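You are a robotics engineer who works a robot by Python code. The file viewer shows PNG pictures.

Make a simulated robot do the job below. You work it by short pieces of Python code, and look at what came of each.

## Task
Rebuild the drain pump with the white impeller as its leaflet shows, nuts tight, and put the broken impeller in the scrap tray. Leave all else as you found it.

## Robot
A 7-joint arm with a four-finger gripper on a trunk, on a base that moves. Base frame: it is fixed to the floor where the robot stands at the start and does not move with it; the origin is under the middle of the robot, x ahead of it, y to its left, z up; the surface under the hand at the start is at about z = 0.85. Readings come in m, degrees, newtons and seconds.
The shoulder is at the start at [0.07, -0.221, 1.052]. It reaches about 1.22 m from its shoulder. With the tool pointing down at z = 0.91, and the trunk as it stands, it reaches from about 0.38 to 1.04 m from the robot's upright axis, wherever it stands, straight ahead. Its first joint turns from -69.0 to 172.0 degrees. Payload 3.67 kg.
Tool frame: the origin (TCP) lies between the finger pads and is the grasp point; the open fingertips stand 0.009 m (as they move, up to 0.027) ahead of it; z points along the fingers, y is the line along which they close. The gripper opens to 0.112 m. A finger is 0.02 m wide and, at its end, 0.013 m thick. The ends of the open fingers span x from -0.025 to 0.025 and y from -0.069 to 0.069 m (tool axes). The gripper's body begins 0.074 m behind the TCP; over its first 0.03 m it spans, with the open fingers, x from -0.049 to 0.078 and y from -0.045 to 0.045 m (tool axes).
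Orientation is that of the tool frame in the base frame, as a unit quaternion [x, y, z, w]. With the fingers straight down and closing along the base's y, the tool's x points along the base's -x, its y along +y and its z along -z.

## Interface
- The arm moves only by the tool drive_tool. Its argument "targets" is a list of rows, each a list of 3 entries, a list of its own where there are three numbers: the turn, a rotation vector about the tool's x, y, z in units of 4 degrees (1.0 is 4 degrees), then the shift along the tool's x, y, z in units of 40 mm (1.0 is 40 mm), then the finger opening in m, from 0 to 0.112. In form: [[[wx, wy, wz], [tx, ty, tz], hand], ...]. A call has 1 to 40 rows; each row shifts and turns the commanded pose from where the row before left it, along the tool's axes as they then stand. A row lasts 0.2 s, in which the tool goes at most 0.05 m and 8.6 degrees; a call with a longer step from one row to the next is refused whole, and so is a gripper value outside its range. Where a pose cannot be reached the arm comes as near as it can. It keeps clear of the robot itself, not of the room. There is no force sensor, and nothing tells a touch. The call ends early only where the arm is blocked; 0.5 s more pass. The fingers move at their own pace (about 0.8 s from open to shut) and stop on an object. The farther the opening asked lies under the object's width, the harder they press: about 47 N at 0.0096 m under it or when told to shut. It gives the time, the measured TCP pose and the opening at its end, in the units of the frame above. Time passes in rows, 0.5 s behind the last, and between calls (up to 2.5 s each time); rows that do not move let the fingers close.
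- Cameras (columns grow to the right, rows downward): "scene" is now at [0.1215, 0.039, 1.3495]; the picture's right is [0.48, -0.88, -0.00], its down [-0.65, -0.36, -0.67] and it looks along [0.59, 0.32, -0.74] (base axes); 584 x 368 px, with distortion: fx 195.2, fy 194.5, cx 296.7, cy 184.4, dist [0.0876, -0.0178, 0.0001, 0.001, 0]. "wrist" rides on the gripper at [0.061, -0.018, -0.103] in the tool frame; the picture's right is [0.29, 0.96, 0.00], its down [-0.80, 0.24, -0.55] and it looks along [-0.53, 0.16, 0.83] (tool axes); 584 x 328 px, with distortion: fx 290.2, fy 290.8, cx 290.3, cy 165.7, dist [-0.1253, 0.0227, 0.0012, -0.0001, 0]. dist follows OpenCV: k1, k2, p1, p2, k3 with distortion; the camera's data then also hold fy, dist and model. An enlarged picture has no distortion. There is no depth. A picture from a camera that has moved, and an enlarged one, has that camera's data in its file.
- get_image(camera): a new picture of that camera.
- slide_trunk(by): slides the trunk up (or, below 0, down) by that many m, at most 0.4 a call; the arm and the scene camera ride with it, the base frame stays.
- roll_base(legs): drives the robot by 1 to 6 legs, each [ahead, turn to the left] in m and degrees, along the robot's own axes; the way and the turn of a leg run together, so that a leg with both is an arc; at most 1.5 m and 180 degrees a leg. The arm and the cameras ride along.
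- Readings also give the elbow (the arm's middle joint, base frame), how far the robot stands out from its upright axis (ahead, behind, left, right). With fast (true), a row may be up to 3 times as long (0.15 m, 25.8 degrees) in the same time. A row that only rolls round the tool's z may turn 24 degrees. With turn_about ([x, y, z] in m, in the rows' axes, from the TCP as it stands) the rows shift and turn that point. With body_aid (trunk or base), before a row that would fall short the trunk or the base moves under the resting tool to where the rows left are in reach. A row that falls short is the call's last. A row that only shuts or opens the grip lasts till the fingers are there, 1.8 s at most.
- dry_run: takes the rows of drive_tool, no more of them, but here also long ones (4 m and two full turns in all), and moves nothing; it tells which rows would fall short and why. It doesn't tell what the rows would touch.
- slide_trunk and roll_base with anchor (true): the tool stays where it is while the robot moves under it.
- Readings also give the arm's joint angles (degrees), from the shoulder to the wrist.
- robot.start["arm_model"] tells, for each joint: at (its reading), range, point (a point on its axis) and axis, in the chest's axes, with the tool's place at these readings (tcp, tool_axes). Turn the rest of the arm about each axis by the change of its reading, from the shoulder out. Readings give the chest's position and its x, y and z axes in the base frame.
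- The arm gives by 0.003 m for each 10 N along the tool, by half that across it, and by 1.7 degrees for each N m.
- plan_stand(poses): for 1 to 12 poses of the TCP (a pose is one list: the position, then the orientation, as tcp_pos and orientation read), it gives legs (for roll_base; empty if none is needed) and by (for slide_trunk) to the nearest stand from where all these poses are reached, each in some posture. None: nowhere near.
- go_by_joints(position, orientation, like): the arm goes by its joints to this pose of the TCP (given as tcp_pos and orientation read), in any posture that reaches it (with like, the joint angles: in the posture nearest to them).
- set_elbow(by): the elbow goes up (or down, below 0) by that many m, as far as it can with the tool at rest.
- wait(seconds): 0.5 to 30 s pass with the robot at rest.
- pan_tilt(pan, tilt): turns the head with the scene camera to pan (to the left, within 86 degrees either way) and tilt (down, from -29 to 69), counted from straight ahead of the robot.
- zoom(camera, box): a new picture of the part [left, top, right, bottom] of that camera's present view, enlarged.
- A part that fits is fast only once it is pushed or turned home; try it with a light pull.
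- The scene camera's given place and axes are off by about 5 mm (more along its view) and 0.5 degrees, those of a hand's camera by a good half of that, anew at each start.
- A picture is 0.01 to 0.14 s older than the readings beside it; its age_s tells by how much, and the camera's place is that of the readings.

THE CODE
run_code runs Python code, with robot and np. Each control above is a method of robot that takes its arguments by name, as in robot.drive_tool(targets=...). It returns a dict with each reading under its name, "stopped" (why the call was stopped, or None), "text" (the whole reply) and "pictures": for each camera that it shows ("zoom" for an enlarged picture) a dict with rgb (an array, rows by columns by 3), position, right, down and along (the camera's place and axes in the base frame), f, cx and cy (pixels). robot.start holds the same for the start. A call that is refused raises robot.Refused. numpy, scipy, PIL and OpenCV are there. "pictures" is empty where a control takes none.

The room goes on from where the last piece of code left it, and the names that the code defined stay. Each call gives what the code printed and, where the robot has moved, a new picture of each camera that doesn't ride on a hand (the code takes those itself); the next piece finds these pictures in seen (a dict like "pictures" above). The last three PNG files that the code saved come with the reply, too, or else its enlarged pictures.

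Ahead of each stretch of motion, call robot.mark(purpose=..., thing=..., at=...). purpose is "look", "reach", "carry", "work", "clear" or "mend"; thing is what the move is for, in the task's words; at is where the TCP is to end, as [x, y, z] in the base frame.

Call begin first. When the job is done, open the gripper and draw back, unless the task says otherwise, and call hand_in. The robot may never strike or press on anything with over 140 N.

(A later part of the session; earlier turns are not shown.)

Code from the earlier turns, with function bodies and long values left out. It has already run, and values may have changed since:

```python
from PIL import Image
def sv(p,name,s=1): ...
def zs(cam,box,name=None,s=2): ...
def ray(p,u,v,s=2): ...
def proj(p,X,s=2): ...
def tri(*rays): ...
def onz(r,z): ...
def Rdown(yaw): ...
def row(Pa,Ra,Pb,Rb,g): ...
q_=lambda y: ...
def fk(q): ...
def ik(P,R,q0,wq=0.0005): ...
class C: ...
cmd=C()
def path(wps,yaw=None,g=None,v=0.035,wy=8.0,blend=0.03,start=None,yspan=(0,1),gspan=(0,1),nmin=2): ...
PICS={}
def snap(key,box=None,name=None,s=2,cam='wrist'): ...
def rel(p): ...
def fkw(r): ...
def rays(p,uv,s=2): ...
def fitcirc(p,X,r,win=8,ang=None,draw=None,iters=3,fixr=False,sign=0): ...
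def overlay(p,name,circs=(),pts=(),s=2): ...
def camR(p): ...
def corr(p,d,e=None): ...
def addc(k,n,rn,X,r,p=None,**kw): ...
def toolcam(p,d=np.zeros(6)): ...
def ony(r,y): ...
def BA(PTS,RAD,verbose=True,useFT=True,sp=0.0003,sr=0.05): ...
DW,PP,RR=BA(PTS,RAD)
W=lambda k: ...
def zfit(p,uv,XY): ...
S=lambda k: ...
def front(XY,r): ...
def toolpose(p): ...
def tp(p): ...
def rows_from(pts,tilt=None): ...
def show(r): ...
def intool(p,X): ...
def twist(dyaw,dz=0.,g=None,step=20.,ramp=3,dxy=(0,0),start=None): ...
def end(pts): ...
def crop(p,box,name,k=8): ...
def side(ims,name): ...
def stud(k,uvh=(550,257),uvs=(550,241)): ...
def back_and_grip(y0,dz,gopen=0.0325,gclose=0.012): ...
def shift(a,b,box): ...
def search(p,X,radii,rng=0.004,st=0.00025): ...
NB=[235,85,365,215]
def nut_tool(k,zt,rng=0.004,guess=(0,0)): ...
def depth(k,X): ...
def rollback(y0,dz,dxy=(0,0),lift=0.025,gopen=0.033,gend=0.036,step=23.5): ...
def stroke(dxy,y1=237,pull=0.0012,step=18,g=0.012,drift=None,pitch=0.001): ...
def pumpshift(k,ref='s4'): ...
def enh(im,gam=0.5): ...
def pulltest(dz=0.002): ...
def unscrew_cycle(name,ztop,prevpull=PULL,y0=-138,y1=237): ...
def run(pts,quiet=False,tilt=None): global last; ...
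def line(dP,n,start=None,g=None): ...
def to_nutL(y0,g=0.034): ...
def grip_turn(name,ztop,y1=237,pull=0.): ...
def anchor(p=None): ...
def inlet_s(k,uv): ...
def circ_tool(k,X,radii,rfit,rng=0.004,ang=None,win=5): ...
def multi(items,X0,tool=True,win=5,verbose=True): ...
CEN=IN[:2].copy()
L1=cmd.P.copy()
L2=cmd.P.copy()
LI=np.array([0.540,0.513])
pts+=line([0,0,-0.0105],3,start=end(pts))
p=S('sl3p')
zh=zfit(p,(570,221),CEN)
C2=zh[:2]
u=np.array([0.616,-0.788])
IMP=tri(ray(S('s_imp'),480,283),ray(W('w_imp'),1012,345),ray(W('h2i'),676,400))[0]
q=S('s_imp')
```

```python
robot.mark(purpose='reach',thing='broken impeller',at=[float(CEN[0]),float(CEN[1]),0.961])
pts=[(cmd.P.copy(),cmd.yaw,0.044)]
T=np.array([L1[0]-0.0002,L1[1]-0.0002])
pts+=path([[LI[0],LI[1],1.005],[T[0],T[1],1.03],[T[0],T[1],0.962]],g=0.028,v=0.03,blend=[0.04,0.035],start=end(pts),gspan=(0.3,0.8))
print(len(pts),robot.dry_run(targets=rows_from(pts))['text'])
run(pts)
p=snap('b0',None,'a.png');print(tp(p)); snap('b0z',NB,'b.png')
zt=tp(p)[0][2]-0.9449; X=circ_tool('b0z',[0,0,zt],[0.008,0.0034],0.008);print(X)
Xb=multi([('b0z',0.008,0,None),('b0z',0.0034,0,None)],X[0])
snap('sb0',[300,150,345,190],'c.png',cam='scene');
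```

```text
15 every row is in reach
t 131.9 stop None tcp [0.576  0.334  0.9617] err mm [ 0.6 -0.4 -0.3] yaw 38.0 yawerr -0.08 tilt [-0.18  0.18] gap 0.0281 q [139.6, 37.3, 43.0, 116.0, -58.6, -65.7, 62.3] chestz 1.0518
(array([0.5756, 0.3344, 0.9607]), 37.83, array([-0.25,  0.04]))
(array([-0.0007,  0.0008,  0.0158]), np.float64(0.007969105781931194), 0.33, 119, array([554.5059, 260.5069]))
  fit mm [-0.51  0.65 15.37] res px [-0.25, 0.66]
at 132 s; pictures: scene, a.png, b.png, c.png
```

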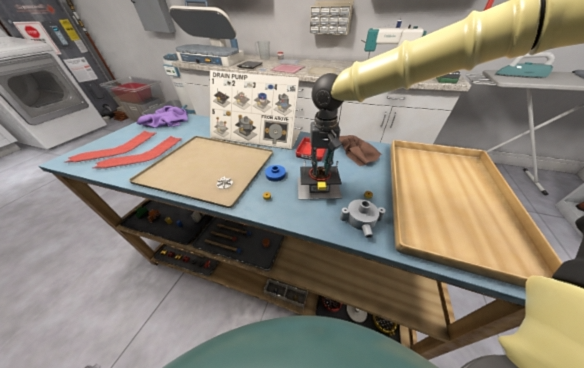

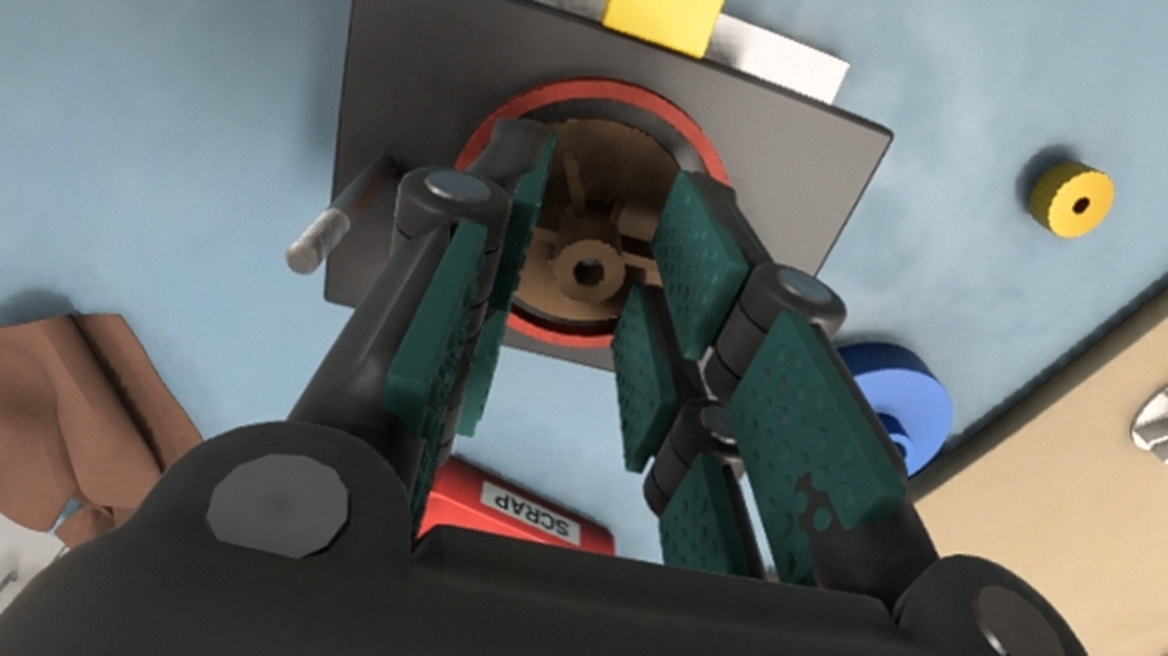

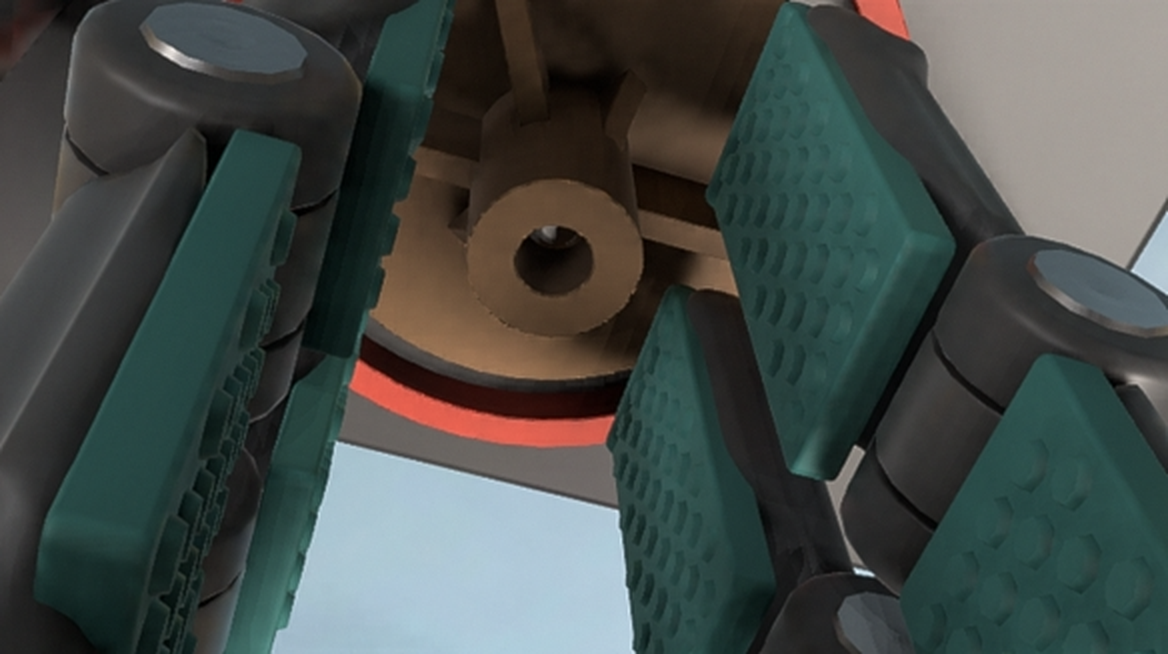

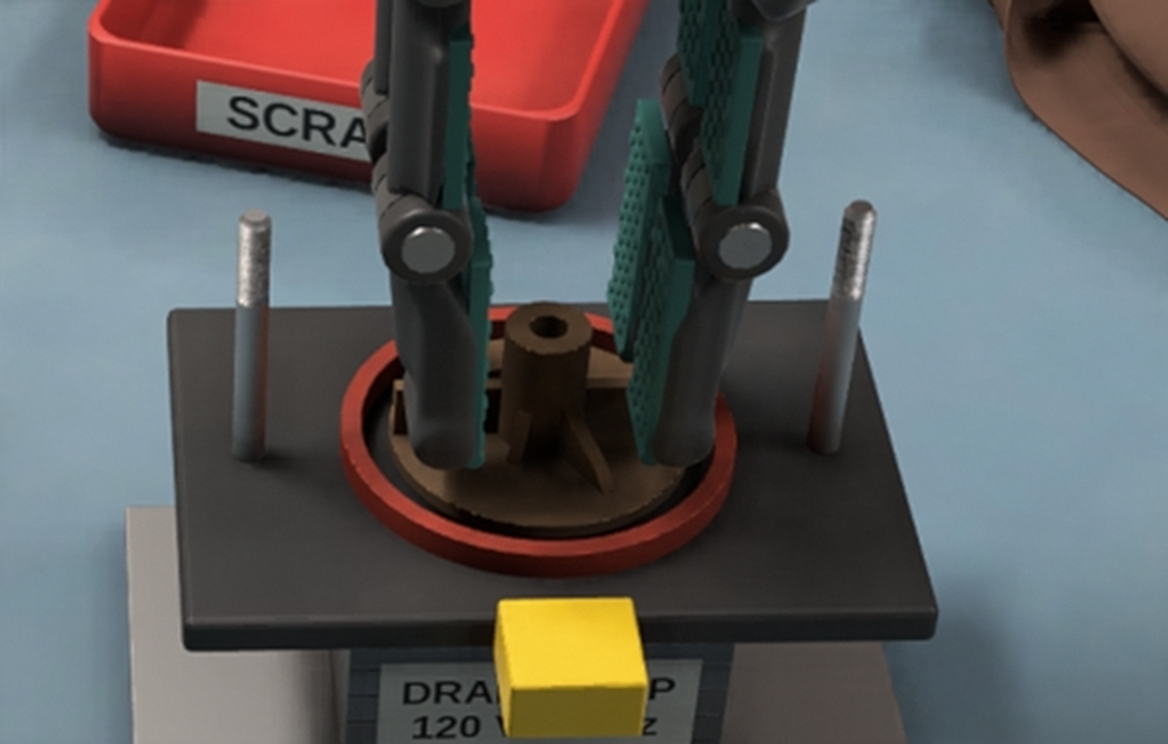

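```python
d=Rdown(cmd.yaw).apply([Xb[0],Xb[1]-0.0001,0]); P=cmd.P+[d[0],d[1],0]
run([(P,cmd.yaw,0.022),(P,cmd.yaw,0.002)])
p=snap('b1',None,'a.png');print(tp(p)); snap('b1z',NB); snap('b1b',[330,0,460,100]); snap('b1a',[130,30,270,170])
Xb1=multi([('b1z',0.008,0,[(-50,50),(140,220)]),('b1z',0.0034,0,None)],[0,0.0001,0.0155])
B1=cmd.P.copy(); B1m=toolpose(p)[0]
robot.mark(purpose='carry',thing='broken impeller (to the scrap tray)',at=[0.763,0.485,0.897])
run(line([0,0,0.006],3))
p=snap('b2',None,'b.png');print(tp(p)); snap('b2z',NB)
multi([('b2z',0.008,0,[(-50,50),(140,220)]),('b2z',0.0034,0,None)],[0,0.0001,0.0155])
snap('sb2',[300,150,345,190],'c.png',cam='scene');
```

```text
t 133.0 stop None tcp [0.5758 0.3352 0.9623] err mm [0.4 0.1 0.3] yaw 38.0 yawerr -0.08 tilt [-0.11 -0.04] gap 0.0119 q [139.6, 37.0, 43.0, 115.8, -58.4, -65.9, 62.3] chestz 1.0518
(array([0.5758, 0.336 , 0.9602]), 37.88, array([-0.05, -0.12]))
  fit mm [-0.09  0.11 15.31] res px [-0.55, 0.28]
t 134.0 stop None tcp [0.5777 0.3364 0.9675] err mm [ 2.3  1.3 -0.5] yaw 38.0 yawerr -0.08 tilt [-0.11 -0.04] gap 0.0119 q [140.0, 37.1, 43.1, 115.7, -57.9, -66.3, 61.9] chestz 1.0518
(array([0.577 , 0.3357, 0.9675]), 37.89, array([-0.2 , -0.03]))
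  fit mm [ 0.01  0.08 15.13] res px [-0.62, 0.35]
at 134 s; pictures: scene, a.png, b.png, c.png
```

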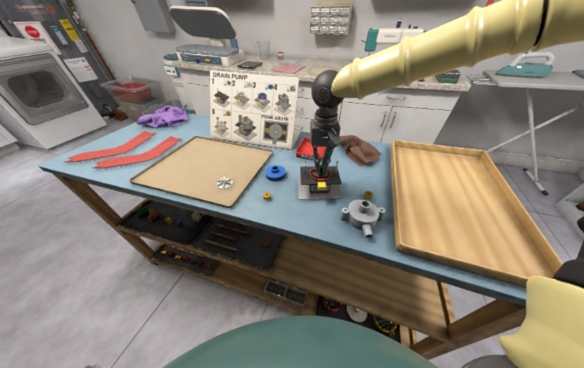

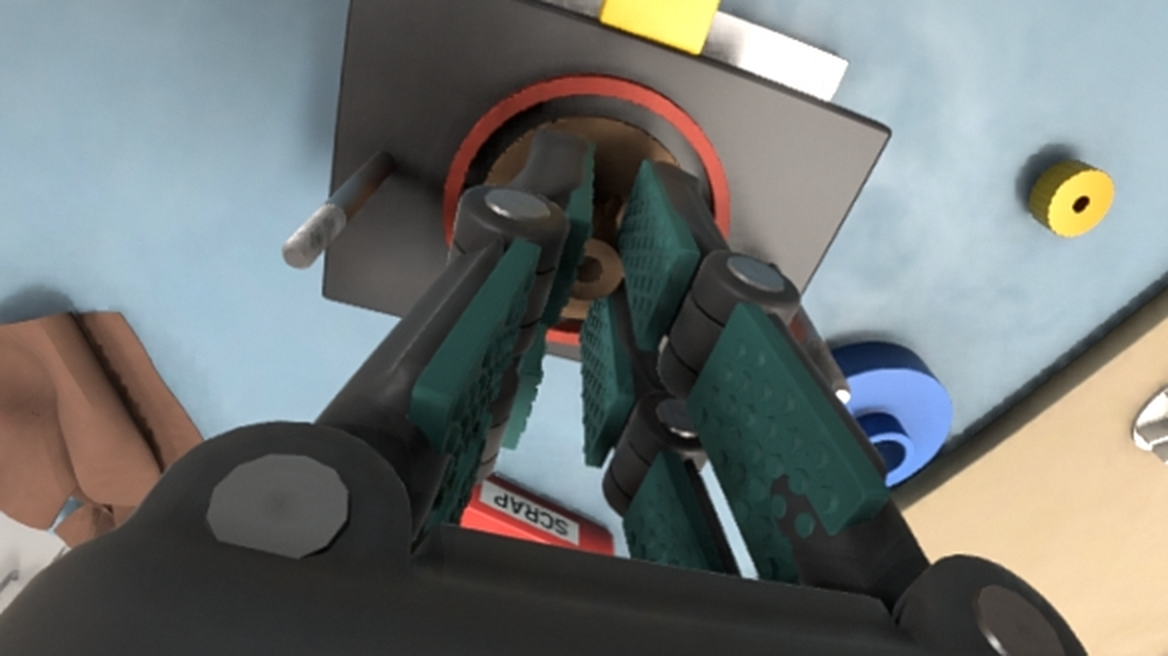

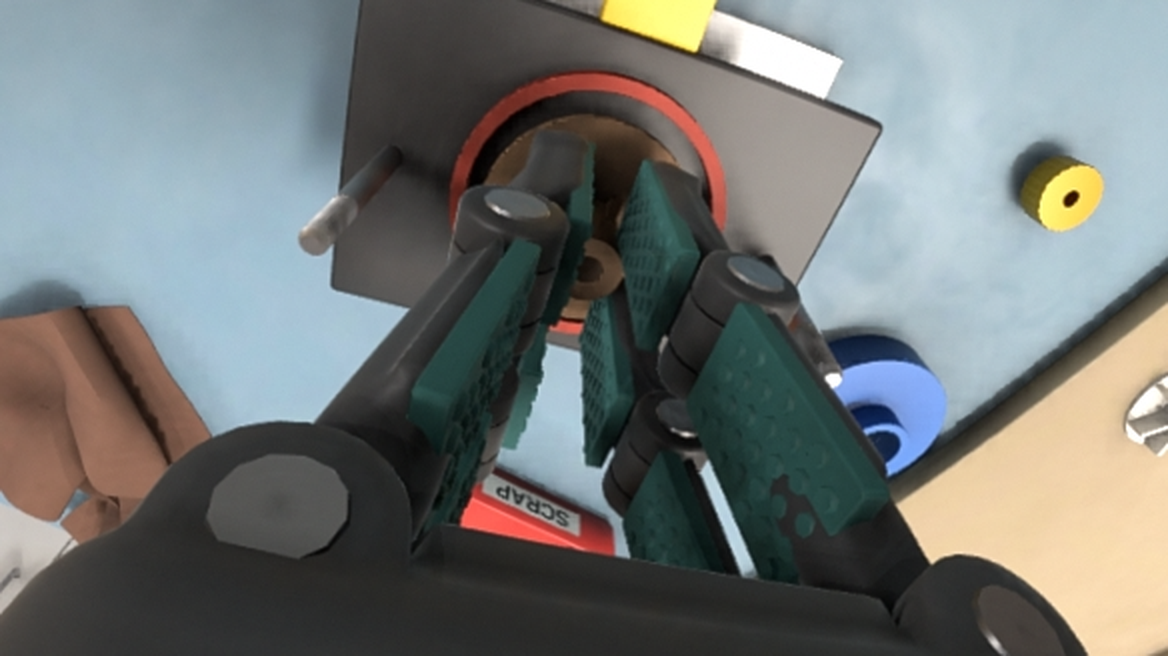

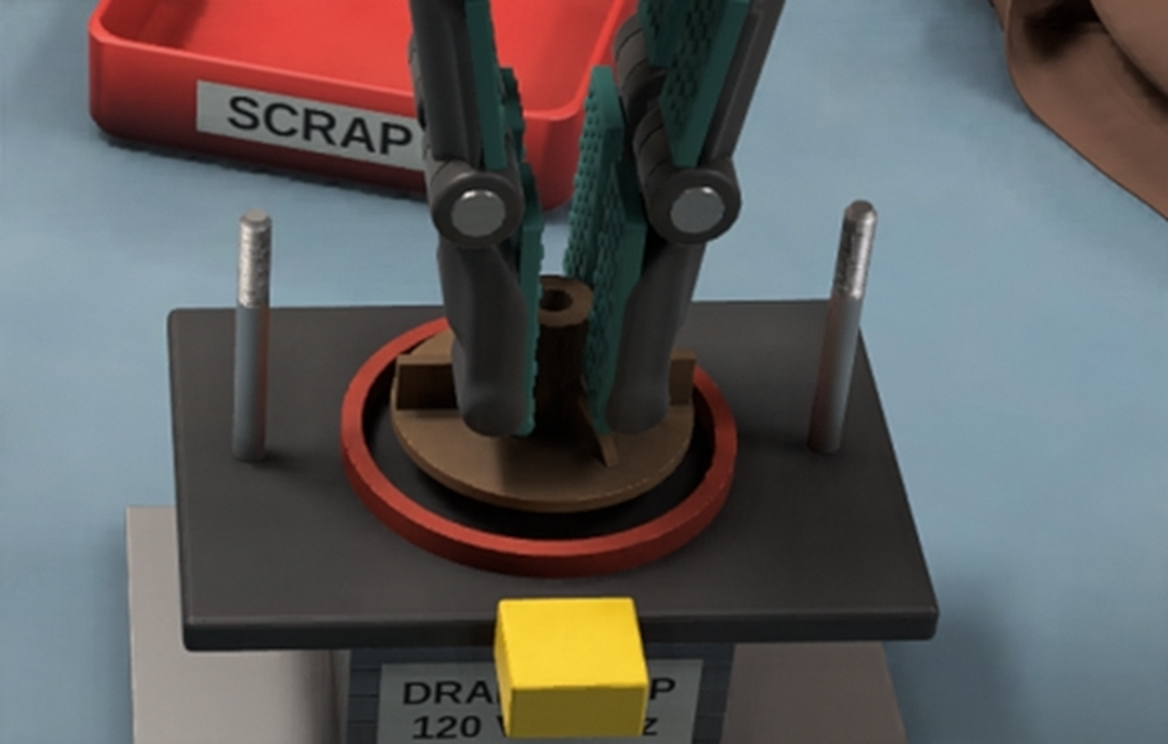

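```python
run(path([B1+[0,0,0.028]],v=0.008))
p=snap('b3',None,'a.png');print(tp(p)); snap('b3z',NB); snap('b3b',[330,0,460,100]); snap('b3a',[130,30,270,170]); snap('sb3',[305,155,337,185],'b.png',cam='scene')
B3=cmd.P.copy()
SC=np.array([0.757,0.475])
pts=path([B3+[0,0,0.045],[SC[0],SC[1],1.02],[SC[0],SC[1],0.903]],v=0.03,blend=[0.02,0.07])
pts+=line([0,0,-0.0105],3,start=end(pts))
print(len(pts),robot.dry_run(targets=rows_from(pts))['text'])
run(pts)
p=snap('b4',None,'c.png');print(tp(p))
```

```text
t 135.4 stop None tcp [0.5763 0.3365 0.9898] err mm [ 0.9  1.4 -0.2] yaw 38.0 yawerr -0.08 tilt [-0.11 -0.04] gap 0.0119 q [141.2, 37.3, 44.1, 114.8, -56.5, -68.4, 61.3] chestz 1.0519
(array([0.5766, 0.3355, 0.989 ]), 37.91, array([-0.02, -0.13]))
18 every row is in reach
t 139.4 stop None tcp [0.7586 0.4756 0.8954] err mm [1.6 0.6 2.9] yaw 38.0 yawerr -0.08 tilt [ 0.04 -0.11] gap 0.0119 q [121.2, 27.0, 44.4, 81.1, -55.7, -68.4, 42.7] chestz 1.0514
(array([0.7585, 0.4755, 0.8946]), 37.83, array([ 0.04, -0.12]))
at 139 s; pictures: scene, a.png, b.png, c.png
```

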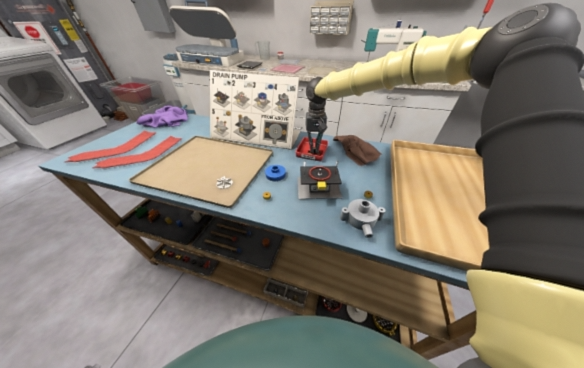

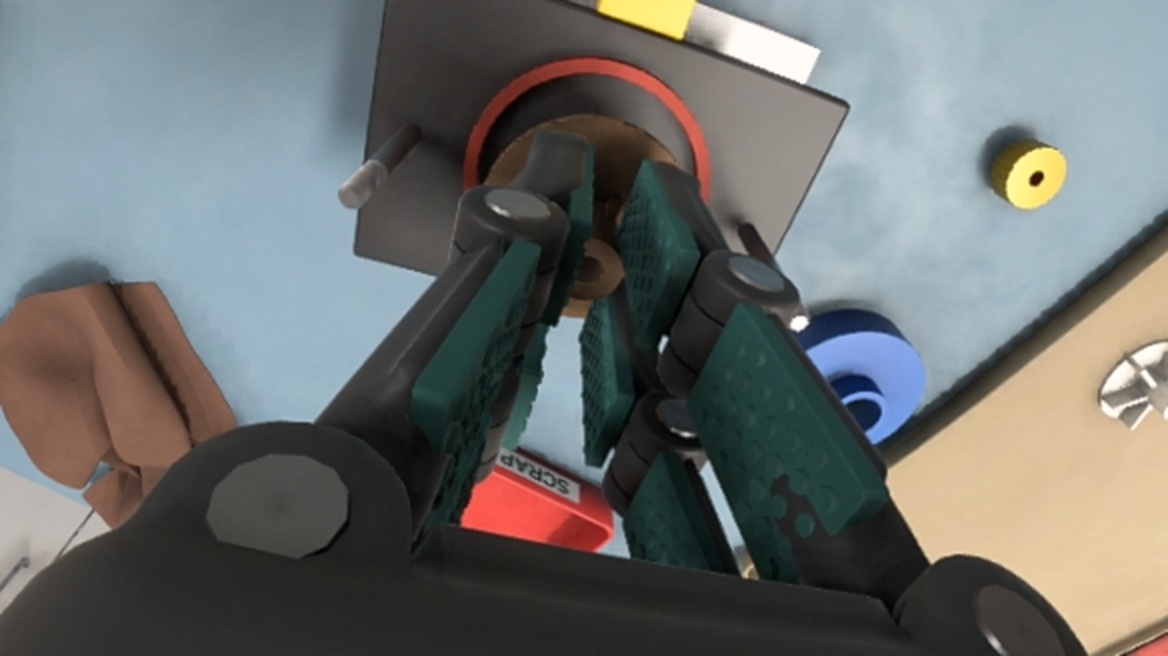

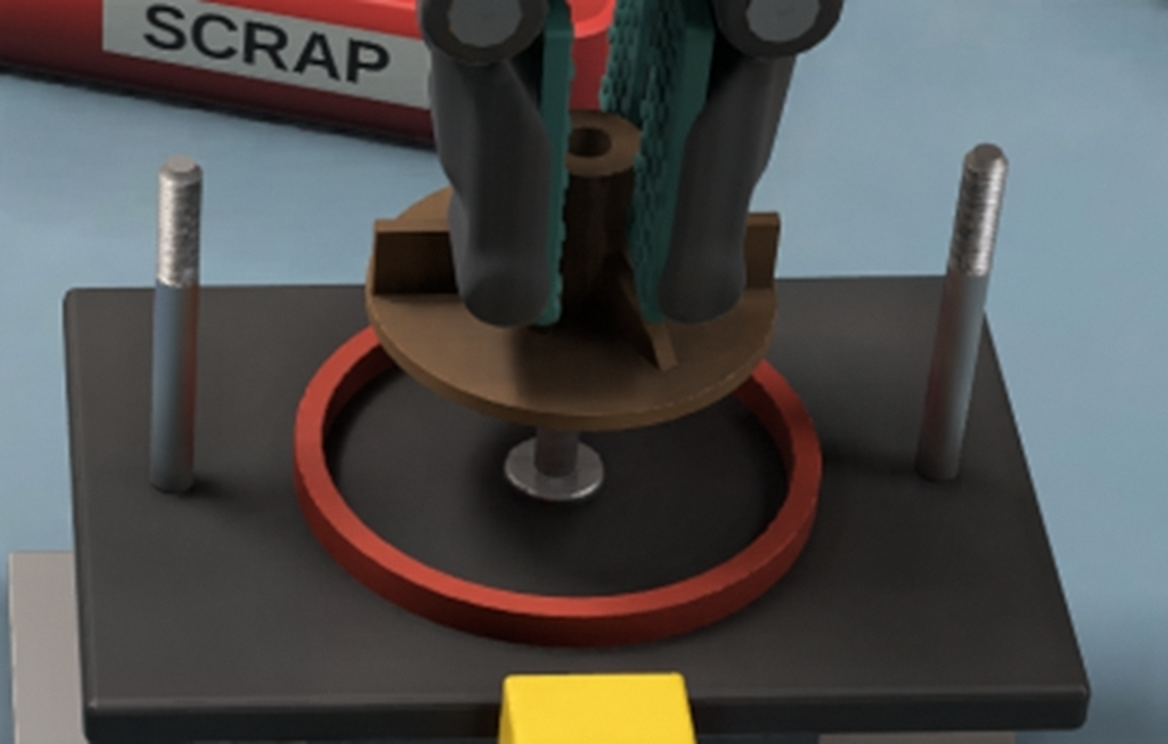

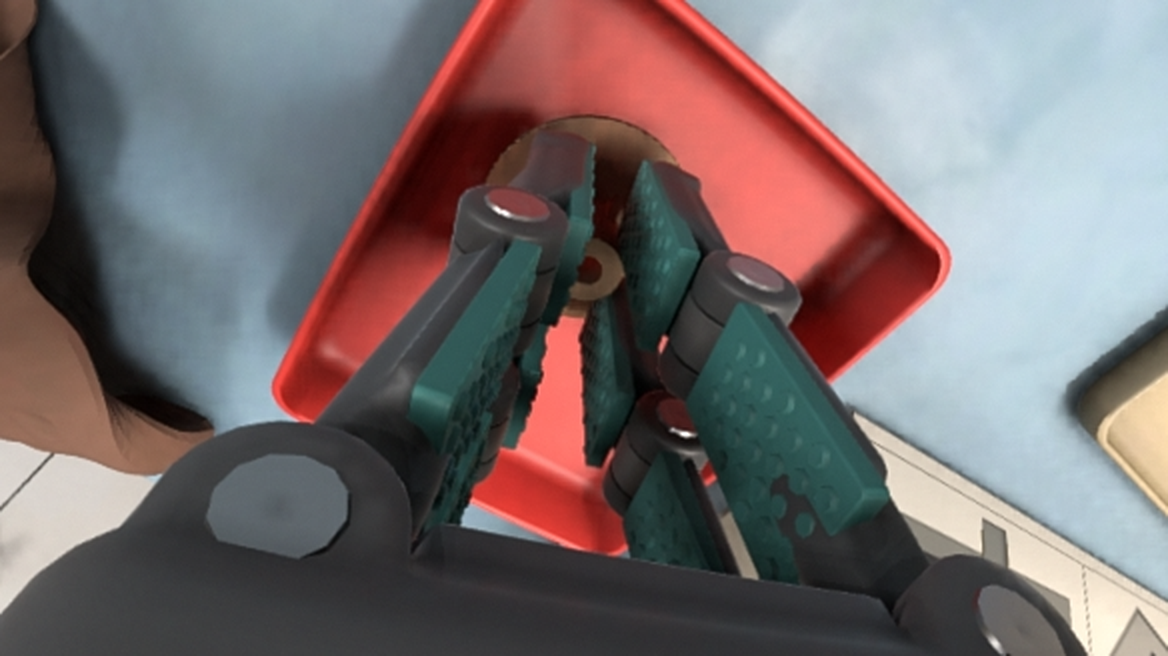

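```python
robot.mark(purpose='reach',thing='white impeller',at=[0.383,0.630,0.894])
pts=[(cmd.P+[0,0,0.001],cmd.yaw,0.026),(cmd.P+[0,0,0.003],cmd.yaw,0.028)]
T=np.array([0.3829-0.0012,0.6298-0.0004])
pts+=path([[SC[0],SC[1],0.965],[0.60,0.505,0.975],[T[0],T[1],0.965],[T[0],T[1],0.895]],g=0.030,v=0.035,blend=[0.035,0.08,0.04],start=end(pts))
print(len(pts),robot.dry_run(targets=rows_from(pts))['text'])
run(pts)
p=snap('i0',None,'a.png');print(tp(p)); snap('i0z',NB,'b.png')
zt=tp(p)[0][2]-0.8781; X=circ_tool('i0z',[0,0,zt],[0.008,0.0034],0.008);print(X)
Xw=multi([('i0z',0.008,0,None),('i0z',0.0034,0,None)],X[0])
snap('si0',[295,130,345,190],'c.png',cam='scene');
```

```text
20 every row is in reach
t 144.0 stop None tcp [0.3831 0.6294 0.8949] err mm [ 1.4 -0.  -0.1] yaw 38.0 yawerr -0.19 tilt [0. 0.] gap 0.0296 q [124.1, 1.2, 53.3, 89.4, -49.9, -61.3, 72.7] chestz 1.0516
(array([0.3829, 0.6303, 0.8945]), 37.87, array([0.03, 0.09]))
(array([-0.0001,  0.0002,  0.0164]), np.float64(0.0080313305162932), 0.22, 120, array([550.251 , 249.7022]))
  fit mm [ 0.33  0.03 15.54] res px [-0.15, 1.15]
at 144 s; pictures: scene, a.png, b.png, c.png
```

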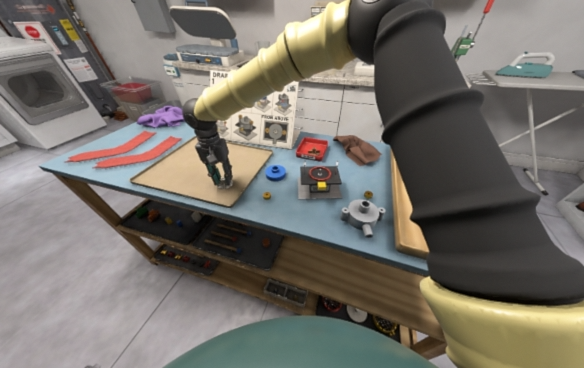

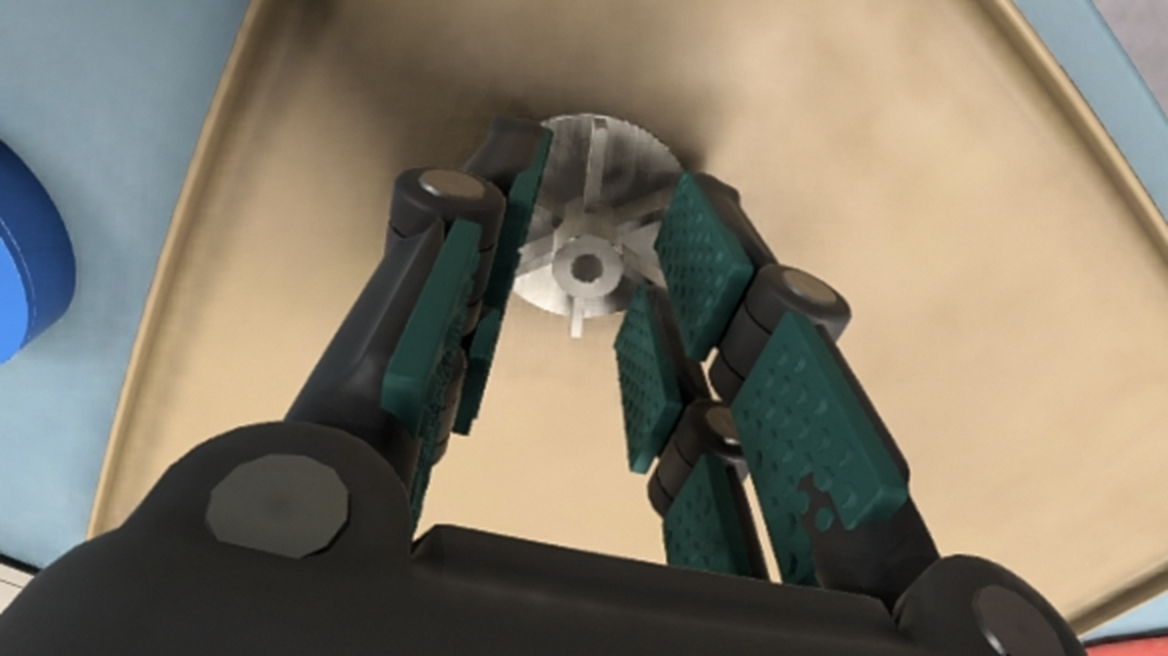

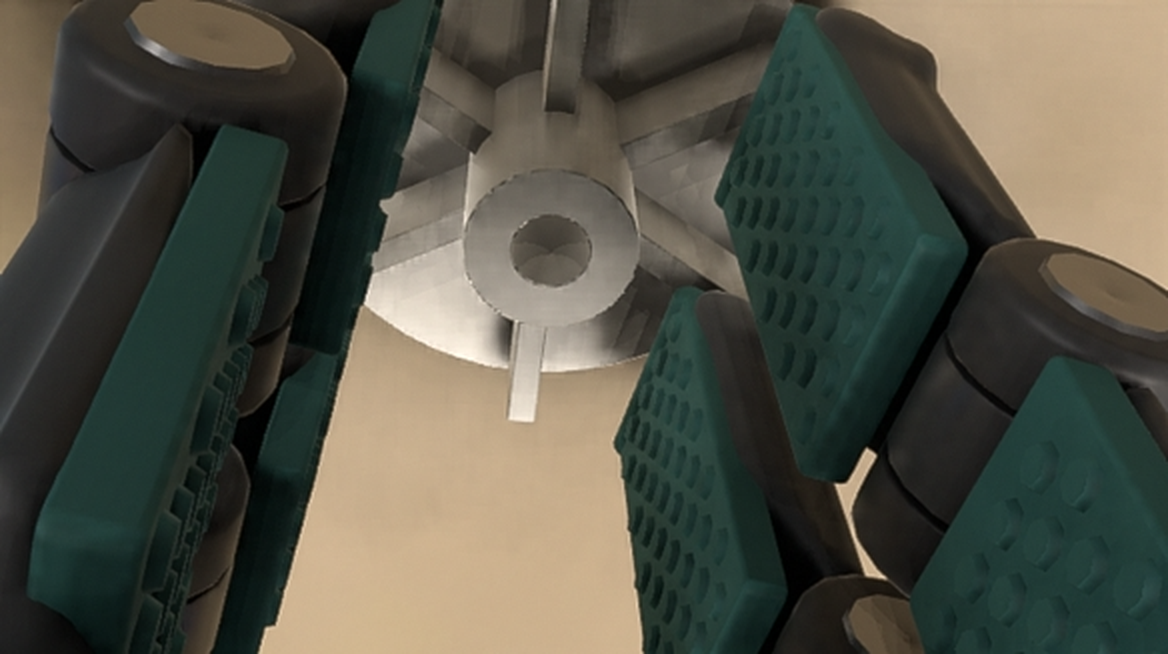

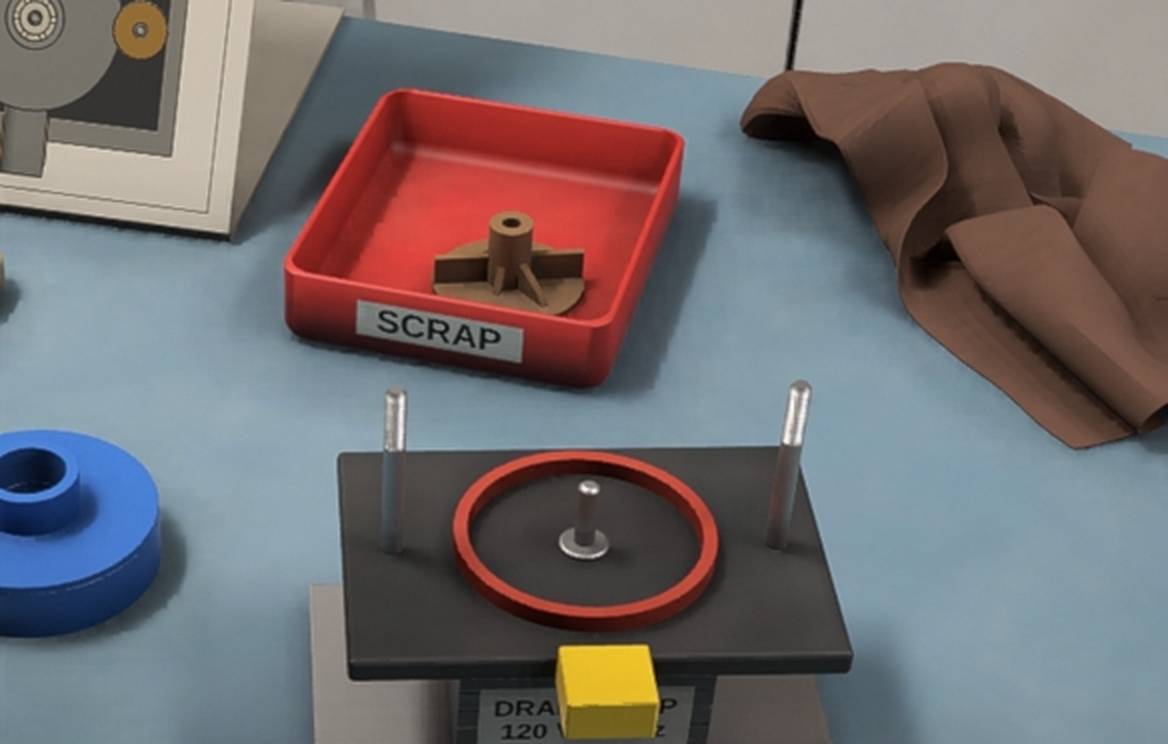

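```python
run([(cmd.P.copy(),cmd.yaw,0.002)])
p=snap('i1z',NB); multi([('i1z',0.008,0,[(-50,50),(140,220)]),('i1z',0.0034,0,None)],[0,0.0001,0.0155])
robot.mark(purpose='carry',thing='white impeller (onto the shaft)',at=[0.576,0.335,0.961])
T=B3+[0,0,-0.002]
pts=path([cmd.P+[0,0,0.06],[0.50,0.45,1.03],[T[0],T[1],1.035],T],v=0.032,blend=[0.04,0.08,0.03])
print(len(pts),robot.dry_run(targets=rows_from(pts))['text'])
for P,_,_ in pts: 
    dd=np.hypot(P[0]-0.542,P[1]-0.377)
    if dd<0.05: print('near stud',round(dd,3),'bottom',round(P[2]-0.0425,3))
run(pts)
p=snap('i2',None,'a.png');print(tp(p)); snap('i2z',NB); snap('i2b',[330,0,460,100]); snap('i2a',[130,30,270,170]); snap('si2',[305,155,337,185],'b.png',cam='scene')
multi([('i2z',0.008,0,[(-50,50),(140,220)]),('i2z',0.0034,0,None)],[0,0.0001,0.0155])
```

```text
t 145.0 stop None tcp [0.384  0.6302 0.8934] err mm [ 2.3  0.8 -1.6] yaw 38.0 yawerr -0.19 tilt [-0.11 -0.04] gap 0.0101 q [124.1, 1.2, 53.2, 89.4, -49.8, -61.3, 72.6] chestz 1.0514
  fit mm [-3.29  1.36 21.14] res px [-0.01, -0.04]
17 every row is in reach
near stud 0.027 bottom 0.989
near stud 0.007 bottom 0.991
near stud 0.037 bottom 0.99
t 149.0 stop None tcp [0.5769 0.3362 0.9861] err mm [ 1.5  1.1 -1.9] yaw 38.0 yawerr -0.19 tilt [-0.11 -0.04] gap 0.0101 q [141.2, 37.2, 43.8, 115.0, -56.6, -67.9, 61.3] chestz 1.0515
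(array([0.5769, 0.335 , 0.9868]), 37.75, array([-0.1 ,  0.02]))
  fit mm [ 1.89 -0.84 11.25] res px [-0.13, -0.18]
at 149 s; pictures: scene, a.png, b.png
```

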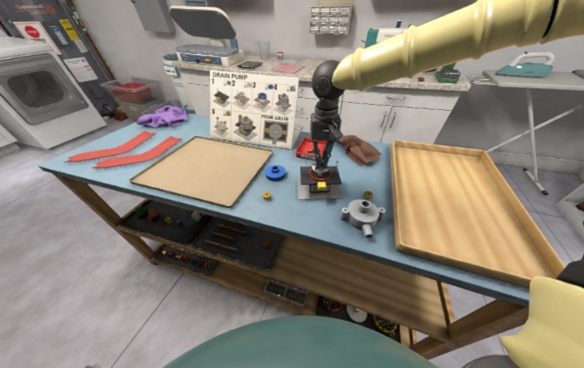

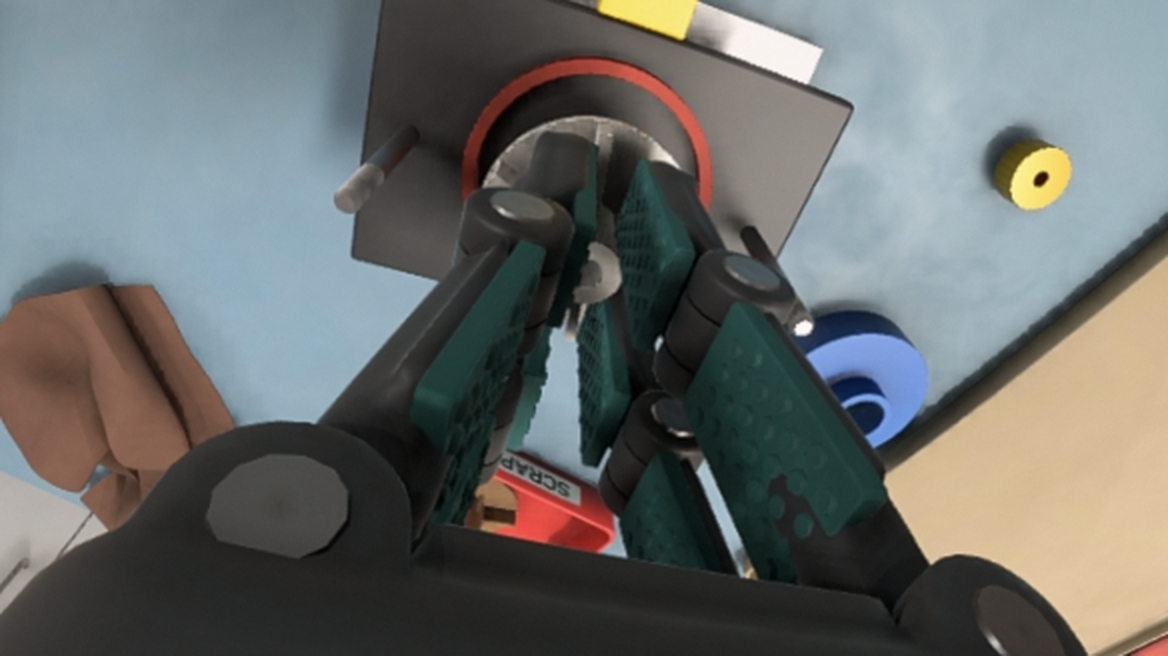

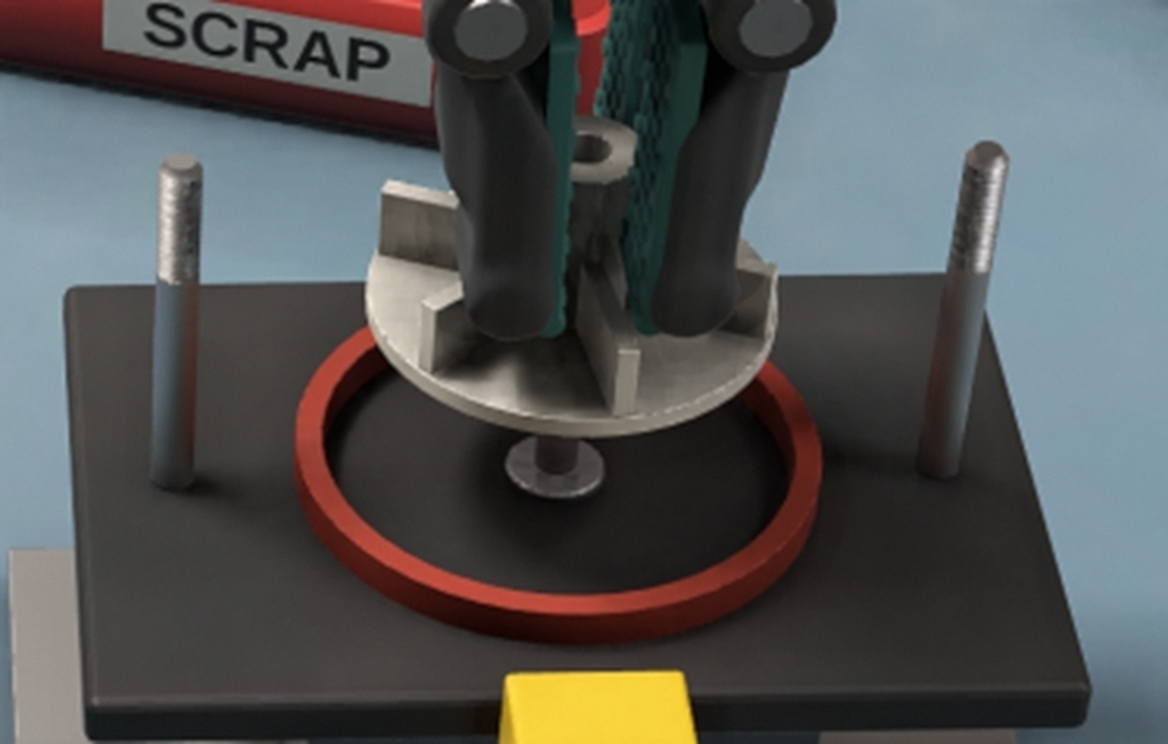

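```python
snap('i2r',[215,20,370,175],'a.png')
side([Image.fromarray(PICS[k]['rgb']).crop((150,20,400,230)).resize((750,630),Image.BICUBIC) for k in ('b3z','i2z')],'b.png')
def circ_fixed(k,X,r,ang,win=6,fixr=True):
    p=toolcam(PICS[k],DW); res=fitcirc(p,X,r,win=win,ang=ang,fixr=fixr); return (res[0]*1000).round(2),round(res[1]*1000,2),res[2],res[3]
for k,zt in (('b0',0.9607),('b1',0.9607),('b2',0.9672),('b3',0.989),('i2',0.9865),('i2r',0.9865)):
    dz=zt-0.9215
    X=multi([(k,0.0332,0,[(-70,70),(170,200)] if k in('b0','b1','b2') else [(-70,70)])],[0,0,dz],win=4,verbose=False)
    print(k,'ring inner',(X*1000).round(2),circ_fixed(k,[0,0,dz],0.0332,[(-70,70)],win=4,fixr=False))
for k in ('b1','b2','b3','i0','i2','i2r'):
    print(k,'disc',circ_fixed(k,[0,0,0.0398],0.028,[(-75,50),(165,195)],win=5))
```

```text
b0 ring inner [-0.22  0.76 38.49] (array([-0.84,  0.88, 39.2 ]), np.float64(33.67), 0.11, 42)
b1 ring inner [ 0.2  -0.05 39.08] (array([ 0.19, -0.04, 39.2 ]), np.float64(33.2), 0.1, 47)
b2 ring inner [ 0.2   0.35 44.41] (array([ 0.02,  0.49, 45.7 ]), np.float64(33.22), 0.1, 47)
b3 ring inner [ 0.42  0.05 67.23] (array([ 0.34,  0.08, 67.5 ]), np.float64(33.25), 0.08, 47)
i2 ring inner [ 0.64  0.06 64.57] (array([ 0.5 ,  0.11, 65.  ]), np.float64(33.28), 0.08, 47)
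i2r ring inner [ 0.61  0.19 64.65] (array([ 0.42,  0.22, 65.  ]), np.float64(33.3), 0.09, 47)
b1 disc (array([-0.28, -0.43, 39.8 ]), 28.0, 0.24, 47)
b2 disc (array([ 0.41, -0.2 , 39.8 ]), 28.0, 0.3, 48)
b3 disc (array([ 0.43, -0.25, 39.8 ]), 28.0, 0.17, 47)
i0 disc (array([ 0.49, -0.54, 39.8 ]), 28.0, 0.25, 41)
i2 disc (array([-0.05, -0.47, 39.8 ]), 28.0, 0.17, 47)
i2r disc (array([-0.08, -0.16, 39.8 ]), 28.0, 0.17, 43)
at 149 s; pictures: a.png, b.png
```

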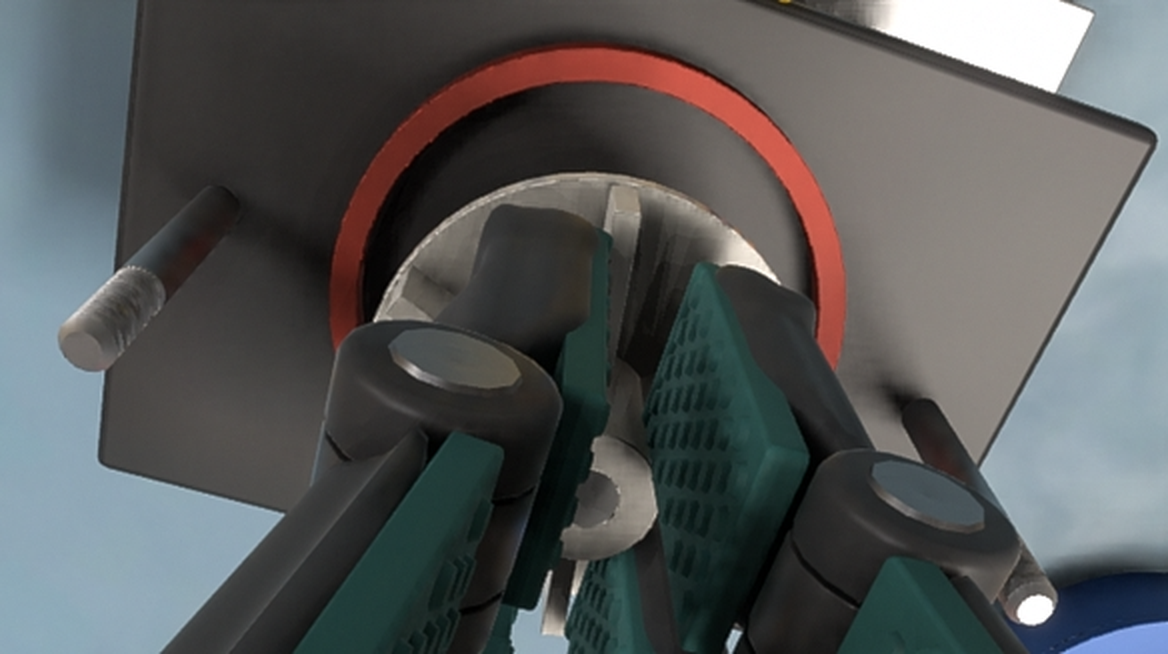

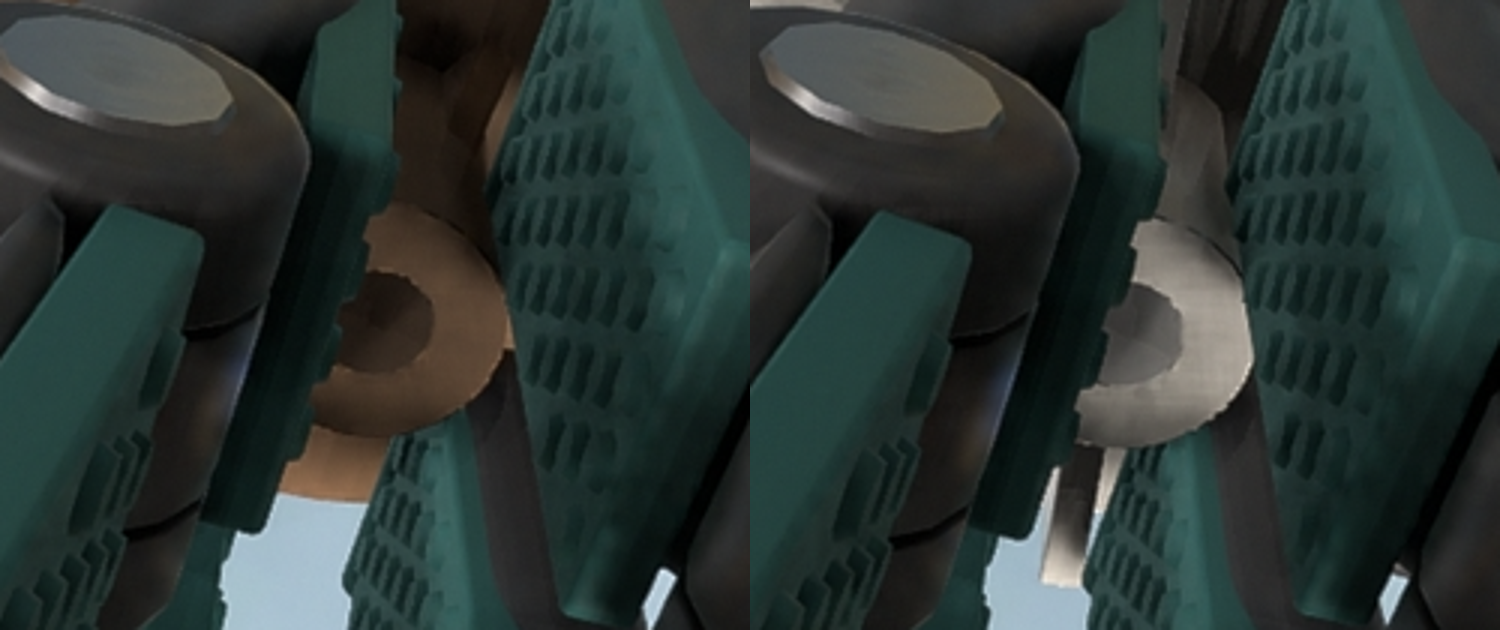

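```python
d=Rdown(cmd.yaw).apply([0.0003,0,0])
run(path([cmd.P+[d[0],d[1],-0.013]],v=0.004))
p=snap('i3',None,'a.png');print(tp(p)); snap('si3',[305,155,337,185],'b.png',cam='scene')
print(multi([('i3',0.0332,0,[(-70,70)])],[0,0,0.052],win=4), circ_fixed('i3',[0,0,0.0398],0.028,[(-75,50),(165,195)],win=5))
```

```text
t 150.5 stop None tcp [0.5759 0.3347 0.9749] err mm [ 0.7 -0.3 -0.1] yaw 38.0 yawerr -0.3 tilt [-0.15  0.07] gap 0.0101 q [140.3, 37.4, 43.6, 115.5, -57.6, -67.0, 61.9] chestz 1.0518
(array([0.577 , 0.3342, 0.9739]), 37.77, array([-0.19, -0.03]))
  fit mm [-0.33  0.45 53.13] res px [-0.0]
[-0.0003  0.0005  0.0531] (array([-0.08, -0.47, 39.8 ]), 28.0, 0.16, 47)
at 151 s; pictures: scene, a.png, b.png
```

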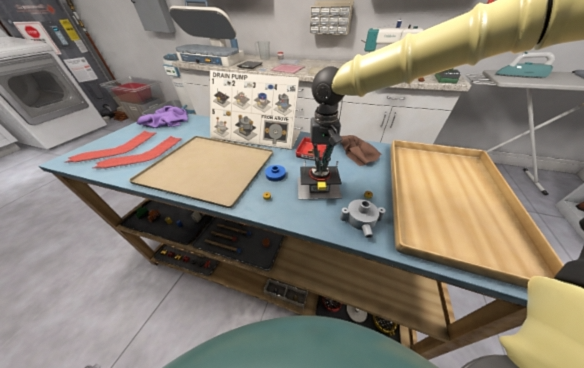

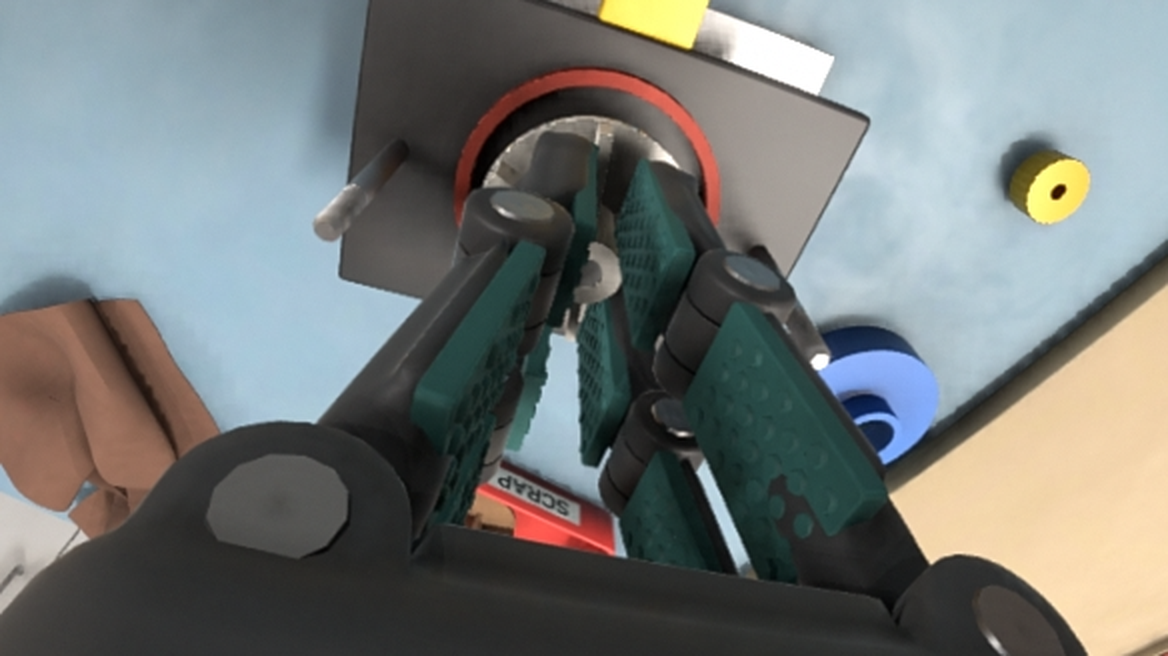

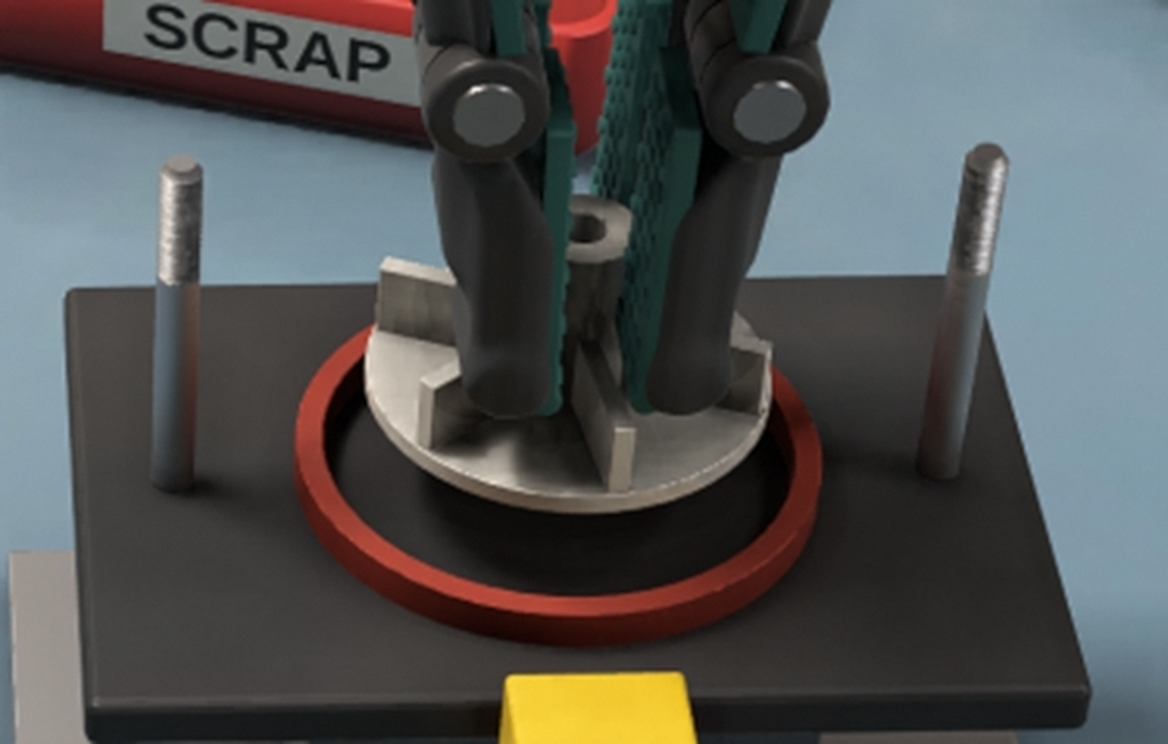

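```python
robot.mark(purpose='work',thing='white impeller (press home on the shaft)',at=[0.576,0.335,0.960])
run(path([cmd.P+[0,0,-0.018]],v=0.005))
p=snap('i4',None,'a.png');print(tp(p)); snap('si4',[305,160,337,185],'b.png',cam='scene')
print(multi([('i4',0.0332,0,[(-70,70)])],[0,0,0.038],win=4), circ_fixed('i4',[0,0,0.0398],0.028,[(-75,50),(165,195)],win=5))
p=S('si4');print('disc top front',fitcirc(p,[*C2,0.9205],0.028,win=6,ang=[(160,290)],fixr=True)[0], fitcirc(S('sl3p'),[*C2,0.9205],0.028,win=6,ang=[(160,290)],fixr=True)[0])
```

```text
t 151.9 stop None tcp [0.5764 0.3357 0.9587] err mm [1.2 0.7 1.7] yaw 38.0 yawerr -0.3 tilt [-0.04  0.11] gap 0.0101 q [139.4, 37.2, 43.3, 115.9, -58.7, -65.9, 62.5] chestz 1.0511
(array([0.5753, 0.3353, 0.9603]), 37.81, array([-0.02,  0.06]))
  fit mm [-0.   -0.12 38.06] res px [0.0]
[-0.     -0.0001  0.0381] (array([-0.35, -0.45, 39.8 ]), 28.0, 0.26, 45)
disc top front [0.5765 0.3347 0.9205] [0.5765 0.3344 0.9205]
at 152 s; pictures: scene, a.png, b.png
```

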